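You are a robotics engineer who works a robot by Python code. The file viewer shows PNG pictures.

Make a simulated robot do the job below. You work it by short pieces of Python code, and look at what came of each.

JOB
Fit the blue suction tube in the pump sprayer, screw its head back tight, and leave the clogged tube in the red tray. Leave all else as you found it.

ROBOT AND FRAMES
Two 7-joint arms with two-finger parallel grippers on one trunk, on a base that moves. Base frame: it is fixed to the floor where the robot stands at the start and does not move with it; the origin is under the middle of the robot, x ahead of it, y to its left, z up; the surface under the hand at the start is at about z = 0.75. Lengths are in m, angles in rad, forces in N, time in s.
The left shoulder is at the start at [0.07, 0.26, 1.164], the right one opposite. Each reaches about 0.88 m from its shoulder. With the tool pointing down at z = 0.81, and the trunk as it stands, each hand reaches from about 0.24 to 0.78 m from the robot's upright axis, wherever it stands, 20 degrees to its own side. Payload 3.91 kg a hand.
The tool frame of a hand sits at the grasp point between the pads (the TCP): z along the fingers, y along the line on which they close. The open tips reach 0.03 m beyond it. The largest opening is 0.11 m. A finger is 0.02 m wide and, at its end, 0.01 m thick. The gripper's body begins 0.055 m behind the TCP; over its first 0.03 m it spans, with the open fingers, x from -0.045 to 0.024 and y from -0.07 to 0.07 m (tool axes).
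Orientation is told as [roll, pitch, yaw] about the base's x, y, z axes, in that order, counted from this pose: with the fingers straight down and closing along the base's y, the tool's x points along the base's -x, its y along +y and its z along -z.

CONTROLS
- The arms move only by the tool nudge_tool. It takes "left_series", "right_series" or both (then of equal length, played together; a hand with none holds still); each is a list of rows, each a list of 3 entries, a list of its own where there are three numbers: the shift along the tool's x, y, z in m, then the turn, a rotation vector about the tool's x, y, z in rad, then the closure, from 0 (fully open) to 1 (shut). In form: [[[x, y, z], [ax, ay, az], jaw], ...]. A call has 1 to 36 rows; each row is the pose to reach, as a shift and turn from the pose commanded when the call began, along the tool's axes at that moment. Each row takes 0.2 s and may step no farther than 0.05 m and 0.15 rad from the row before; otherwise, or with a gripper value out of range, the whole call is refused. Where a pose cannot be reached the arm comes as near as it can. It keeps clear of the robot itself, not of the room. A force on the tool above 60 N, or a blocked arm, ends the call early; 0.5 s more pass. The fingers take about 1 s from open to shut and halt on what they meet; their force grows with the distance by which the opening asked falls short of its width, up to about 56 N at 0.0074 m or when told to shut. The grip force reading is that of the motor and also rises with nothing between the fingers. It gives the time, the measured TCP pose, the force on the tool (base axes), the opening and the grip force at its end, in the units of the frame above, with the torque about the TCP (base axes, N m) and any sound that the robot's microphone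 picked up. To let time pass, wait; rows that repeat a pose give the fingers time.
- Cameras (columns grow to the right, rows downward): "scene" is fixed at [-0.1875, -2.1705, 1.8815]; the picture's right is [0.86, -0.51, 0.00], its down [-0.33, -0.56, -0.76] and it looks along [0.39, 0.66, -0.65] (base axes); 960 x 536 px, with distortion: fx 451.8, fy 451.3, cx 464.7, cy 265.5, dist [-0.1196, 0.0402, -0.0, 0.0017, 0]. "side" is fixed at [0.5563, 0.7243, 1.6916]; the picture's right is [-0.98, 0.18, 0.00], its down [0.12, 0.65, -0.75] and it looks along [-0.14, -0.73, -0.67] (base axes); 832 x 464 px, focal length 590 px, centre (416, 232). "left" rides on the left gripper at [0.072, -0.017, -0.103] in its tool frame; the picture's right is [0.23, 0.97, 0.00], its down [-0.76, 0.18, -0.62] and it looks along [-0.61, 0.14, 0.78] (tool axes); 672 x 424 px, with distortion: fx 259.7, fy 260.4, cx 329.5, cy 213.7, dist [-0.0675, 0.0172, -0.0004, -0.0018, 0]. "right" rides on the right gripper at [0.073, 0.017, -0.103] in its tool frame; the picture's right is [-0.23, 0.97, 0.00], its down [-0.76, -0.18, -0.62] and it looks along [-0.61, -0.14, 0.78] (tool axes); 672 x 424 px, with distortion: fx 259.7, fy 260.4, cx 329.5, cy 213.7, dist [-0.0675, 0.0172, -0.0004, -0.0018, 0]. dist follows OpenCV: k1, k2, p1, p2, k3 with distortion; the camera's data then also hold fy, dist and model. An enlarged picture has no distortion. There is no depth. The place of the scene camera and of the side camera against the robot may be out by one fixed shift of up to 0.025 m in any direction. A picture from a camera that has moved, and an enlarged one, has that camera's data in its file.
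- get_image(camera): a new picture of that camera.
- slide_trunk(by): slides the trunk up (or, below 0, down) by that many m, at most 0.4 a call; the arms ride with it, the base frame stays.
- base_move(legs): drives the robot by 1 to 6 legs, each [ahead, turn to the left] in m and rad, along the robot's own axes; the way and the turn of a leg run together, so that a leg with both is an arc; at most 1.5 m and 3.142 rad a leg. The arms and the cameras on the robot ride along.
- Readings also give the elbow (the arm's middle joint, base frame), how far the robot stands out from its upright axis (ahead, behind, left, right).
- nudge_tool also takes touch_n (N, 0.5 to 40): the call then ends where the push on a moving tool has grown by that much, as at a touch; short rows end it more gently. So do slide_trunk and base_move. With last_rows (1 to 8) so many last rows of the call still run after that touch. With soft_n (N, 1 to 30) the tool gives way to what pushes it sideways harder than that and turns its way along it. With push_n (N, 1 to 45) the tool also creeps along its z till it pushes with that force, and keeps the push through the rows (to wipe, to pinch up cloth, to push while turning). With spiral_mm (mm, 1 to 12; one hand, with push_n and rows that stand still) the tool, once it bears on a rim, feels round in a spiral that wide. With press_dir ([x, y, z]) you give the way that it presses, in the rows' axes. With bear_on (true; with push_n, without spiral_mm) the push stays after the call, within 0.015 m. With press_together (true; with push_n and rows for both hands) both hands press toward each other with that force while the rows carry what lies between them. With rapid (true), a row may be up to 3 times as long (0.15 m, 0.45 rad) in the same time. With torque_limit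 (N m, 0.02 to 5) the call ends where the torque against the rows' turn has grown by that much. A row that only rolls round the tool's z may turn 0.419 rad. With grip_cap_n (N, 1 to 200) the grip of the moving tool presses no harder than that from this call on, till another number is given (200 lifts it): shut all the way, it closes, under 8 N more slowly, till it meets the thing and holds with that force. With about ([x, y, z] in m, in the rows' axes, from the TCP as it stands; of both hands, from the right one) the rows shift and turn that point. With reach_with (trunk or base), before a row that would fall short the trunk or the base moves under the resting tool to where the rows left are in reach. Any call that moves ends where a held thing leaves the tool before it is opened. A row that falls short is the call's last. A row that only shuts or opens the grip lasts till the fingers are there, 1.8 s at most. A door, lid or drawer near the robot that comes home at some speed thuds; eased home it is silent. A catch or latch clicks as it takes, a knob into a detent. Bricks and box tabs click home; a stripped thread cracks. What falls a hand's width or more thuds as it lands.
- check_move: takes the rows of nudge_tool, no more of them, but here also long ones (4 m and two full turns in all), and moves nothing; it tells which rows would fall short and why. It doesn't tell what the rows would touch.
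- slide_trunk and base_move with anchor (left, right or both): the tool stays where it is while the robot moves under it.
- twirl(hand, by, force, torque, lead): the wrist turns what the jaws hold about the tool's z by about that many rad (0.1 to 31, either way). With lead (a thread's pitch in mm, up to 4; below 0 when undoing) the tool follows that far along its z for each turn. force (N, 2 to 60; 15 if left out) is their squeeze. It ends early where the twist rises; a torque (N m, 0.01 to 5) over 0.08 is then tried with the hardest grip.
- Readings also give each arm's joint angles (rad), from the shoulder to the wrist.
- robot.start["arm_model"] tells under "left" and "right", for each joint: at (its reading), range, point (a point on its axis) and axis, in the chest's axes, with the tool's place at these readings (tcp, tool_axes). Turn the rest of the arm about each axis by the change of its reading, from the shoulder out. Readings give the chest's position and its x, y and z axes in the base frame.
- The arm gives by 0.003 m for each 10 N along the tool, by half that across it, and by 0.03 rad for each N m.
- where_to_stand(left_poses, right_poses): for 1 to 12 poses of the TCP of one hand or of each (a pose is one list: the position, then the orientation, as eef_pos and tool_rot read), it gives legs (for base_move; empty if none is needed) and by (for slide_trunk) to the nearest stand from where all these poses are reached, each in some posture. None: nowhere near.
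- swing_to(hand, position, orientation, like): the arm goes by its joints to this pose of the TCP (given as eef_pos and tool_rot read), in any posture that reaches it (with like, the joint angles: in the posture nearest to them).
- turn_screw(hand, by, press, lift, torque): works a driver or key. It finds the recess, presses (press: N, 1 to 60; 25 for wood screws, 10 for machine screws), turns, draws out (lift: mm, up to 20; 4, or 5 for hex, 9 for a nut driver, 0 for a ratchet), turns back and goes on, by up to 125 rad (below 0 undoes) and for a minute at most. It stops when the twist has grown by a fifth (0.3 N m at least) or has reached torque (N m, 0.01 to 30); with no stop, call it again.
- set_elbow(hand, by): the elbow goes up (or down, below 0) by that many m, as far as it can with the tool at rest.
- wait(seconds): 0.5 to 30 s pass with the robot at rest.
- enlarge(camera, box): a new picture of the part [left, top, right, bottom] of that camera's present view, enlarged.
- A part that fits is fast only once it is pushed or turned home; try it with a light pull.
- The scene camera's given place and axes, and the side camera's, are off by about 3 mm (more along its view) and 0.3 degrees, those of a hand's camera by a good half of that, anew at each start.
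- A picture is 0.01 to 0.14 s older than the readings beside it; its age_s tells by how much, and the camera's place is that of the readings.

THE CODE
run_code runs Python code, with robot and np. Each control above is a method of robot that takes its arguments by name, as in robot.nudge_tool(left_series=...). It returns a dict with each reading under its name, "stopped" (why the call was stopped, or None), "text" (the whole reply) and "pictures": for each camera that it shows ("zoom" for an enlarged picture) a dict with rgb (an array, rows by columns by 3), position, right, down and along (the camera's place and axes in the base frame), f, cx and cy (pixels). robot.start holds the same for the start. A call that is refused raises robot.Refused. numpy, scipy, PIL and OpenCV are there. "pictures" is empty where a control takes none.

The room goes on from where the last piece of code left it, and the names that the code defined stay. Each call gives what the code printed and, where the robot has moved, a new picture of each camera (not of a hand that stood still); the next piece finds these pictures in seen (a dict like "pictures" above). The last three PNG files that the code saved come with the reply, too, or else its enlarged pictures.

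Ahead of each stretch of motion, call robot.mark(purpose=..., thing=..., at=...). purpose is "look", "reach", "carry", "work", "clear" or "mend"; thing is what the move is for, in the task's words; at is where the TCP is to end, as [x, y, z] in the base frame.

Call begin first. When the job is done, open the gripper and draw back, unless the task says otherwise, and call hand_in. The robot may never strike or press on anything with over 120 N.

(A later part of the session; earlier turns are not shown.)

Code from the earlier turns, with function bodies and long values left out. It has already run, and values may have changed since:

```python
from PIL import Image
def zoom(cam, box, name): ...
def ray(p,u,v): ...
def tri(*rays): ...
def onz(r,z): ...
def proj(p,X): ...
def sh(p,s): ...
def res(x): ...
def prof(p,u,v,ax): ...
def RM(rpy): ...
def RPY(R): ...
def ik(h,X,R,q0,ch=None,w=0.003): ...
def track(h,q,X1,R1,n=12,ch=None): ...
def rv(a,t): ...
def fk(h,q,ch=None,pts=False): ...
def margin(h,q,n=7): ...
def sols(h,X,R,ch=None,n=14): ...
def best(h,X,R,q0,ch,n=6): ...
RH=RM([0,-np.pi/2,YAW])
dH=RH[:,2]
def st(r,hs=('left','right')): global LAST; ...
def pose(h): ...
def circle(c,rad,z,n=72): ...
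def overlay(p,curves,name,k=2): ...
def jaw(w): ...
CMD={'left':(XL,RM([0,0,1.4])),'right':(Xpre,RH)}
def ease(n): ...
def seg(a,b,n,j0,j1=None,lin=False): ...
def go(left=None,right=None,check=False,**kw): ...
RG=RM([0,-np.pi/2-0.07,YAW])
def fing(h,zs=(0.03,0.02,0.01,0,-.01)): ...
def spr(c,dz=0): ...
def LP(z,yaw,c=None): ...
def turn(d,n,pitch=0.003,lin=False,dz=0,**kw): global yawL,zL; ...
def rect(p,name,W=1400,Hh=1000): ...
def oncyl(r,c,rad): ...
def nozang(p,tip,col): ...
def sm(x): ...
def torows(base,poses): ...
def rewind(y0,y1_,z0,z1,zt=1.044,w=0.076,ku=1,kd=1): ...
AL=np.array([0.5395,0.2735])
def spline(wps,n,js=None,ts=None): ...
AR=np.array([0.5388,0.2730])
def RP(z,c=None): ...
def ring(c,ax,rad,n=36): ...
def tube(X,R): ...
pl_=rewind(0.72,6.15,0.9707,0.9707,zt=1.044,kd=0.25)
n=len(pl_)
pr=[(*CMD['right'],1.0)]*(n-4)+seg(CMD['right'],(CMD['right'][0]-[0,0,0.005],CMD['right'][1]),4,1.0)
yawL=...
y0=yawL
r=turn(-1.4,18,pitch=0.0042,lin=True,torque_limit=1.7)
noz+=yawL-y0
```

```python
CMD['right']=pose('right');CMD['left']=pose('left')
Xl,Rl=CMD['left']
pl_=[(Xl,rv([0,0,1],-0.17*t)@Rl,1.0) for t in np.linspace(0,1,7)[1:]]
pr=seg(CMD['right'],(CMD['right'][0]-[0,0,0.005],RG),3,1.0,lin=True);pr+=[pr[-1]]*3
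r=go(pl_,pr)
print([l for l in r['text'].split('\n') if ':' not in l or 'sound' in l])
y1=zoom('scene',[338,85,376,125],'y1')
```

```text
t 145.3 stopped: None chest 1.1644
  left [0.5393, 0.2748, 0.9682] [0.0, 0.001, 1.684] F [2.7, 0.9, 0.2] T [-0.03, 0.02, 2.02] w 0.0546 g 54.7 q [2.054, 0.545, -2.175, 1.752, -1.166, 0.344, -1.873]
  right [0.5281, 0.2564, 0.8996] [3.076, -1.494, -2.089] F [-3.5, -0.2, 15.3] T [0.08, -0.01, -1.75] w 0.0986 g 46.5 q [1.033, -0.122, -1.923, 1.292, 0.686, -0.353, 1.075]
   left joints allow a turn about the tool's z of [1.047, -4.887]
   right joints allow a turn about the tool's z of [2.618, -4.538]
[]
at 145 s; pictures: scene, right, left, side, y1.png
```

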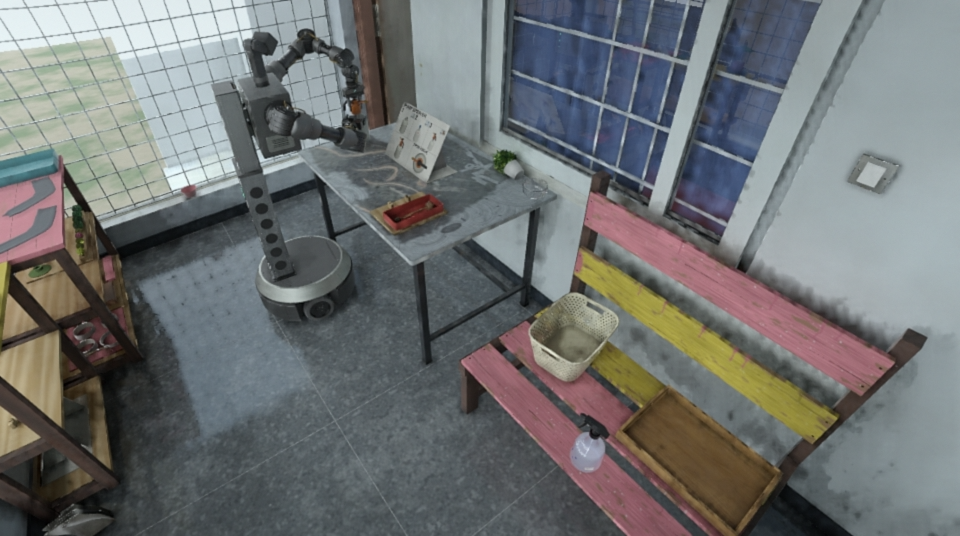

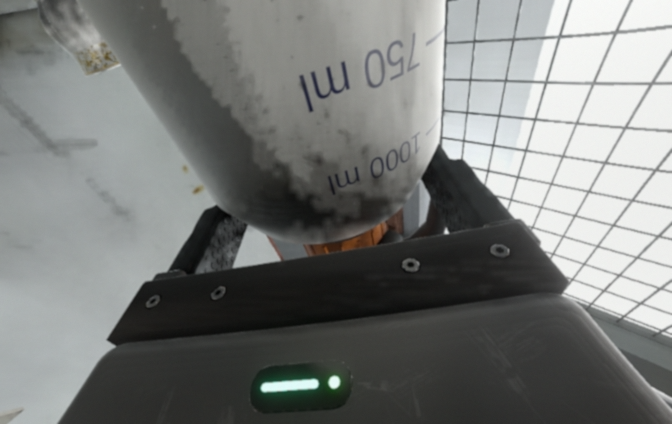

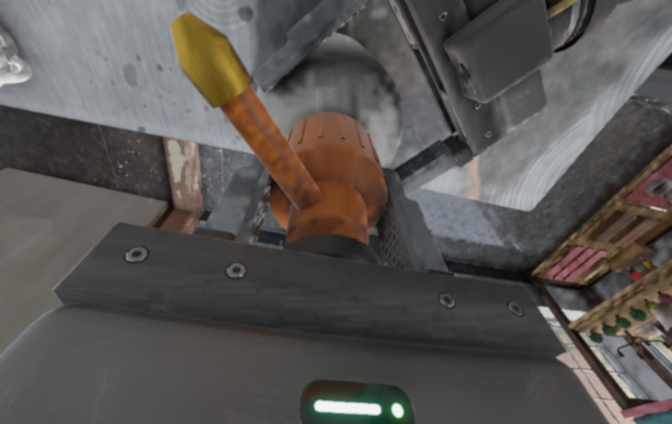

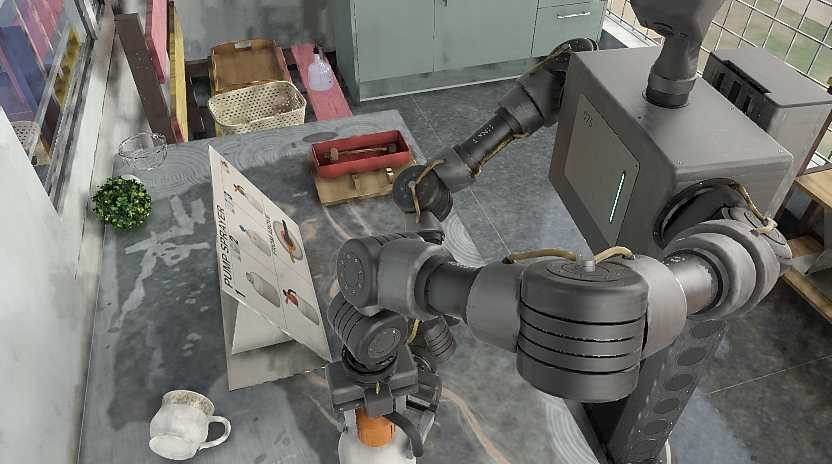

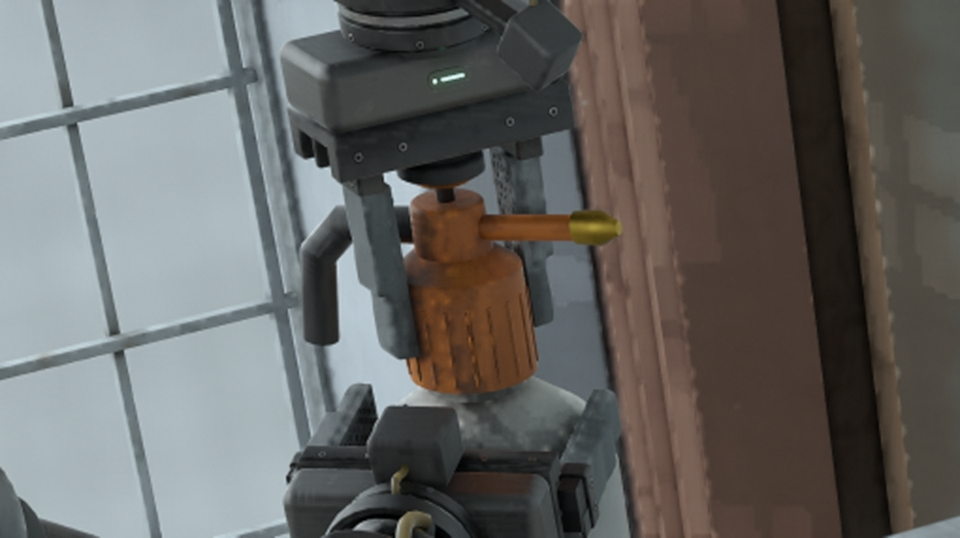

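```python
Xl,Rl=CMD['left']
r=go(left=[(Xl,rv([0,0,1],-0.08*t)@Rl,1.0) for t in (1/3,2/3,1)],torque_limit=0.7)
print([l for l in r['text'].split('\n') if ':' not in l or 'sound' in l])
y1=zoom('scene',[340,88,372,125],'y1')
```

```text
t 146.2 stopped: None chest 1.1644
  left [0.5392, 0.2749, 0.9682] [0.0, 0.004, 1.608] F [5.5, -1.1, 0.1] T [0.06, -0.07, 1.96] w 0.0546 g 54.8 q [2.058, 0.546, -2.182, 1.756, -1.157, 0.346, -1.951]
  right [0.528, 0.2563, 0.8997] [3.059, -1.492, -2.075] F [-3.1, -0.2, 16.9] T [0.2, -0.04, -1.87] w 0.0988 g 45.6 q [1.031, -0.122, -1.923, 1.293, 0.688, -0.354, 1.073]
   left joints allow a turn about the tool's z of [1.047, -5.061]
[]
at 146 s; pictures: scene, left, side, y1.png
```

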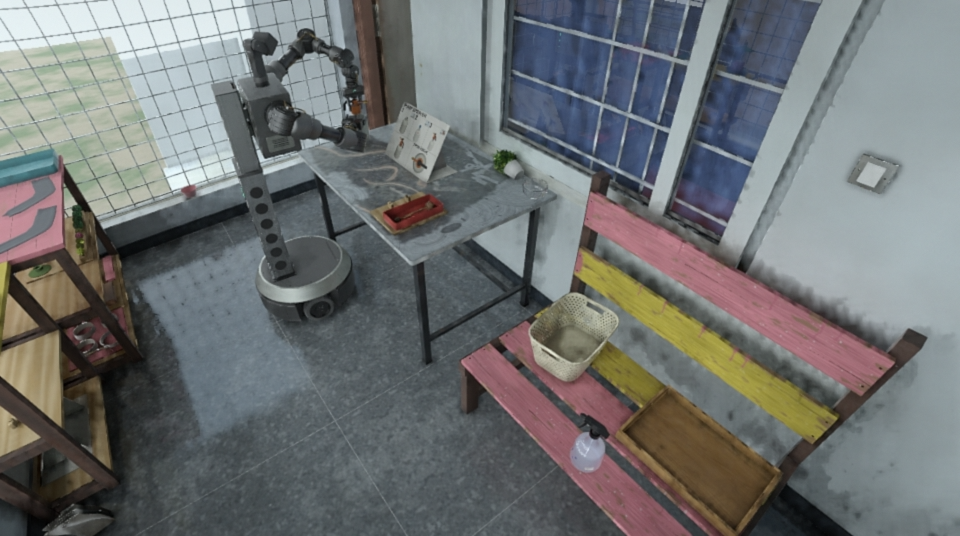

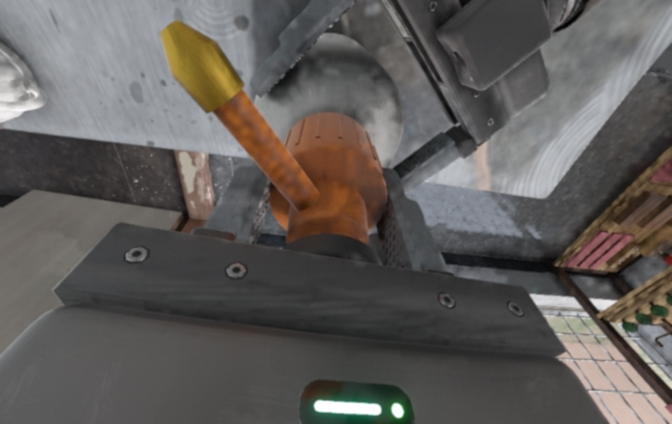

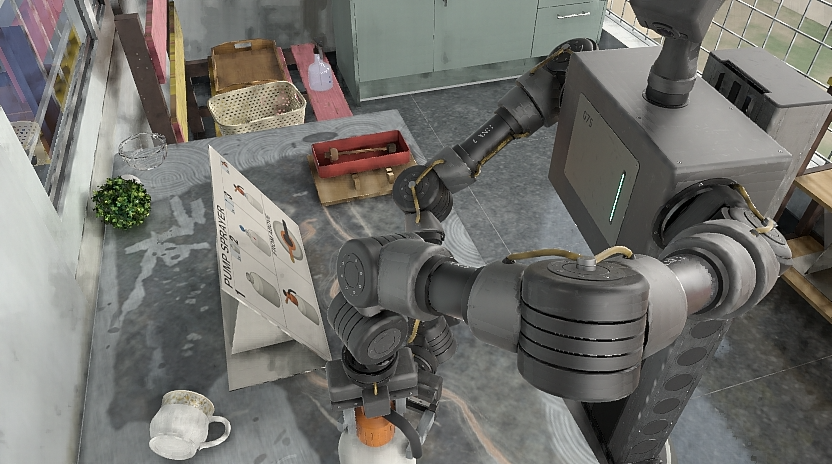

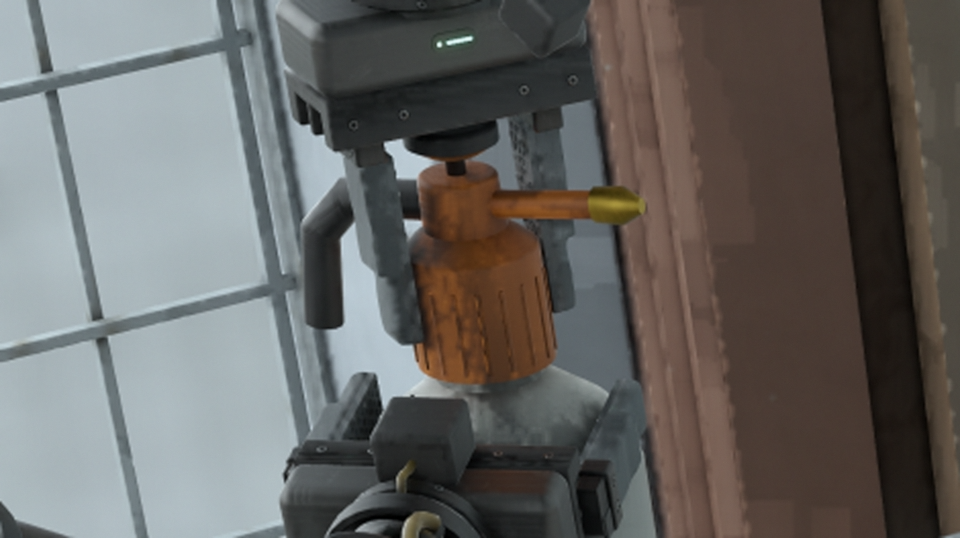

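```python
XR_,RR_=CMD['right'];XU=XR_+[0,0,0.007]
XE=XU-0.16*dH+[0,0,0.03]
LE=(np.array([0.50,0.38,1.12]),RM([0,0,1.75]))
robot.mark(purpose='clear',thing='pump sprayer',at=list(LE[0]))
pl_=[(*LP(0.9682,1.59),1.0),(*LP(0.9682,1.64),jaw(0.085)),(*LP(0.9682,1.65),0.0),(*LP(0.9682,1.66),0.0)]
pl_+=spline([LP(0.9682,1.66),LP(1.05,1.72),(np.r_[AL+[-0.008,0.022],1.09],LE[1]),LE],11,[0]*4)
pr=[(XR_+[0,0,0.003],RR_,1.0),(XR_+[0,0,0.005],RR_,1.0),(XR_+[0,0,0.005],RR_,0.0),(XR_+[0,0,0.006],RR_,0.0),(XU,RR_,0.0),(XU+[0,0,0.002],RR_,0.0)]
pr+=seg(pr[-1][:2],(XE,RH),9,0.0)
go(pl_,pr,check=True)
r=go(pl_,pr)
y1=zoom('scene',[335,88,385,150],'y1')
y2=zoom('right',[230,0,430,190],'y2');overlay(y2,spr(AR),'y2')
y3=zoom('scene',[365,180,455,240],'y3')
```

```text
every row is in reach
t 150.3 stopped: None chest 1.1637
  left [0.4991, 0.3789, 1.1189] [0.003, 0.004, 1.76] F [0.8, -0.1, -0.8] T [-0.02, -0.01, -0.04] w 0.1101 g 0.1 q [2.498, 0.679, -2.377, 1.744, -1.328, 0.646, -2.096]
  right [0.449, 0.1199, 0.9277] [2.21, -1.569, -1.167] F [0.7, 0.7, 0.0] T [0.0, 0.02, 0.02] w 0.11 g 0.0 q [1.107, 0.258, -2.019, 1.984, 0.794, -0.525, 0.813]
   left joints allow a turn about the tool's z of [0.873, -5.061]
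   right joints allow a turn about the tool's z of [2.269, -4.014]
at 150 s; pictures: scene, right, left, side, y1.png, y2.png, y3.png
```

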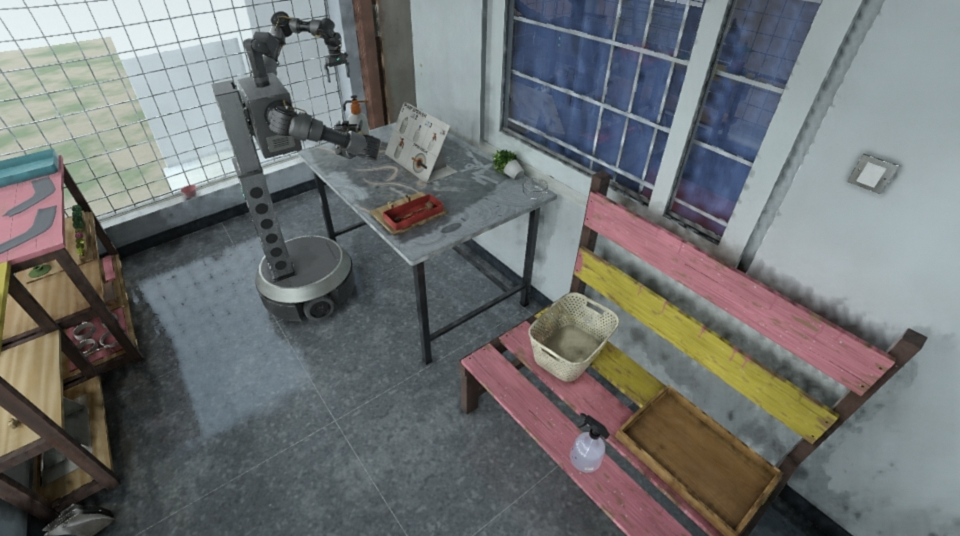

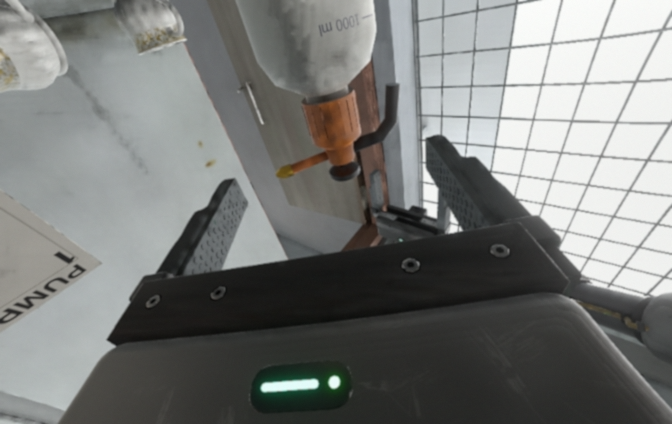

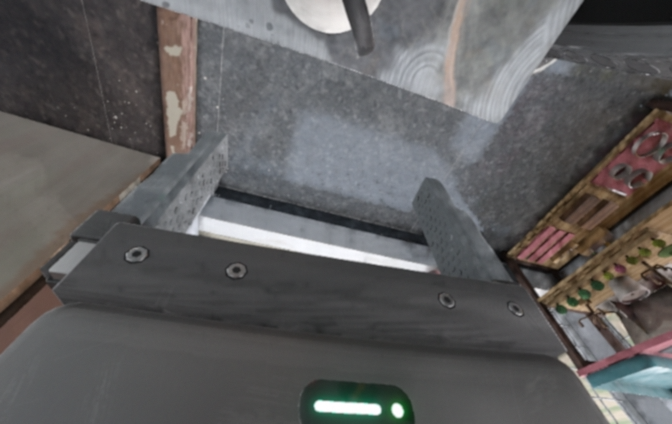

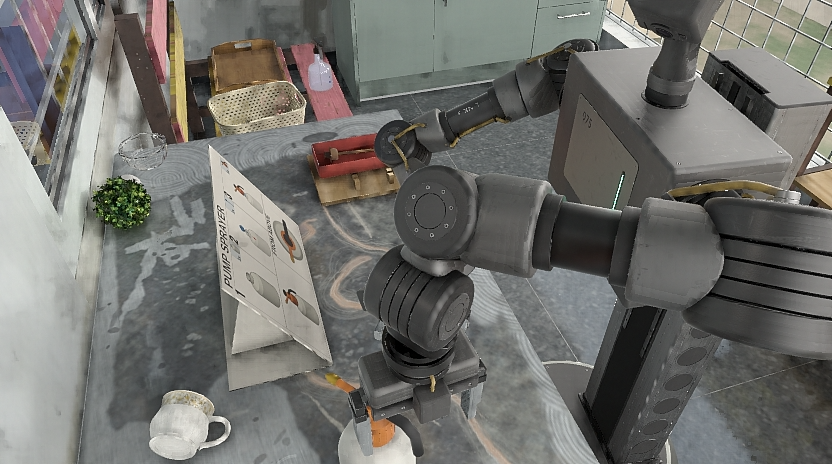

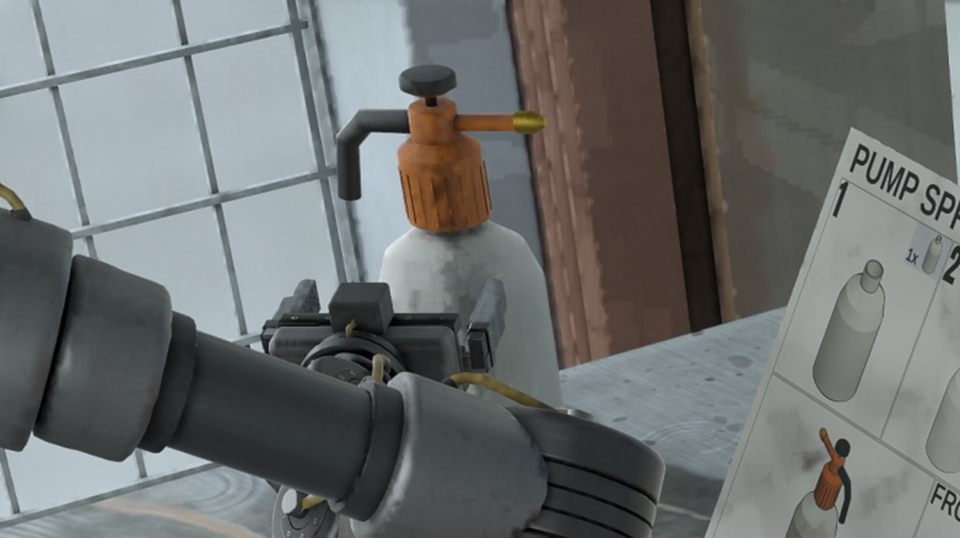

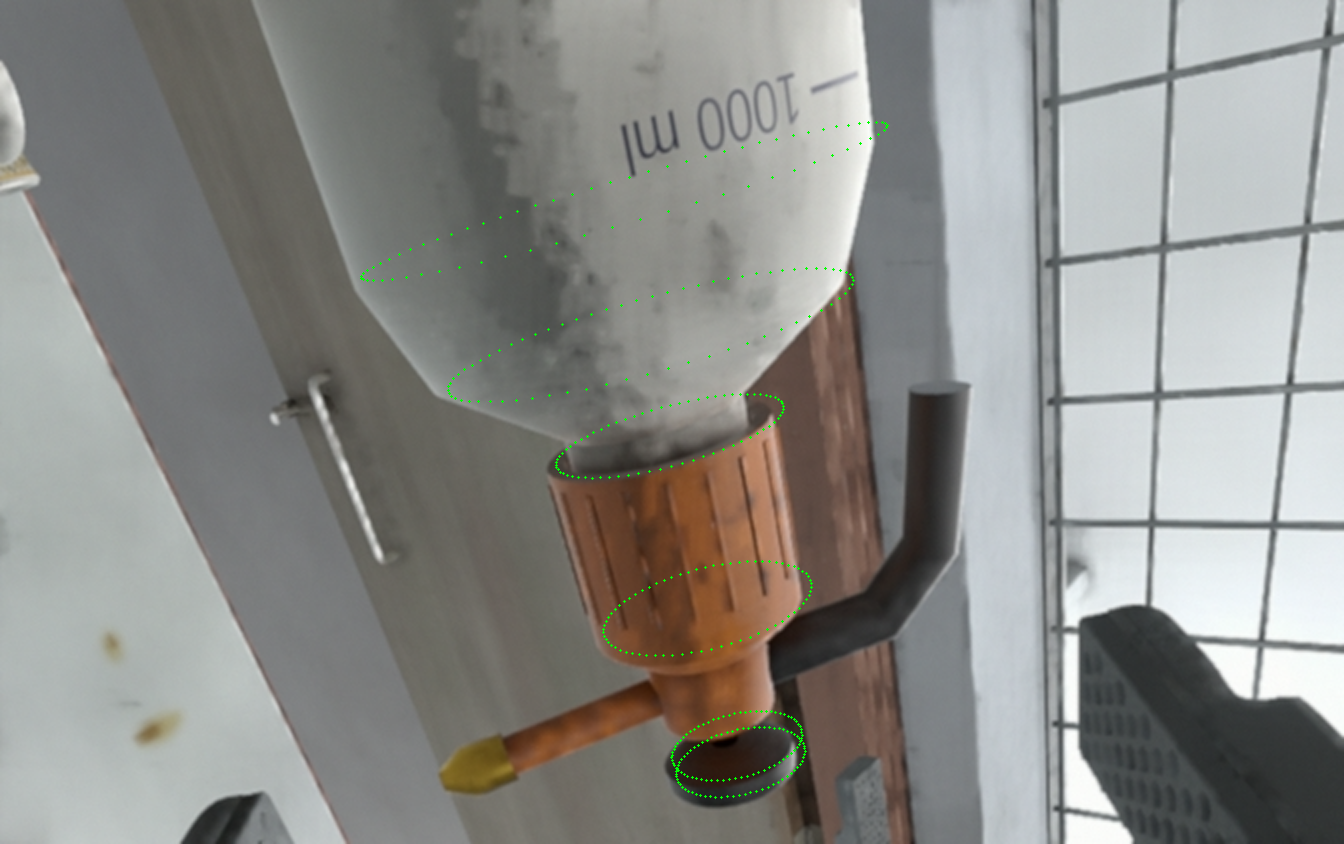

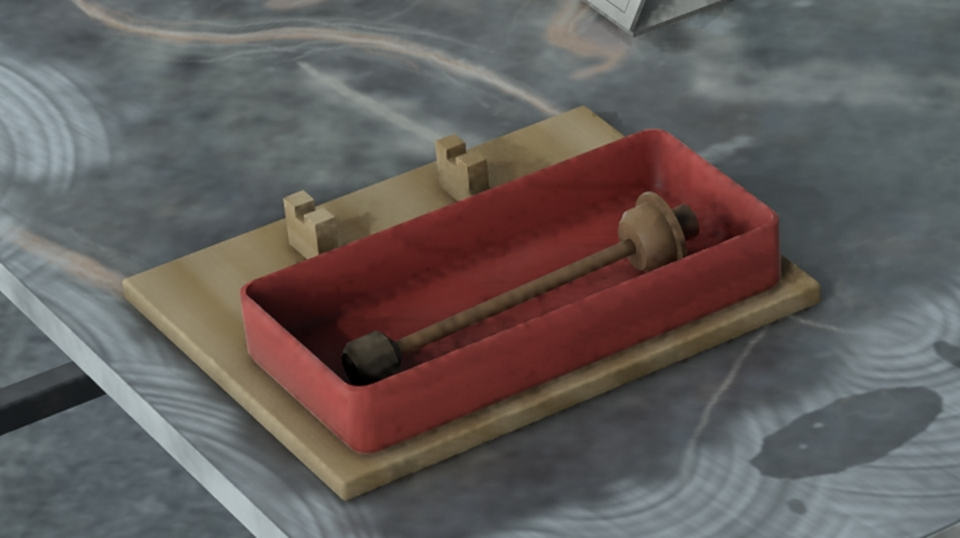

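Request:
hand_in()

```text
Handed in.
```

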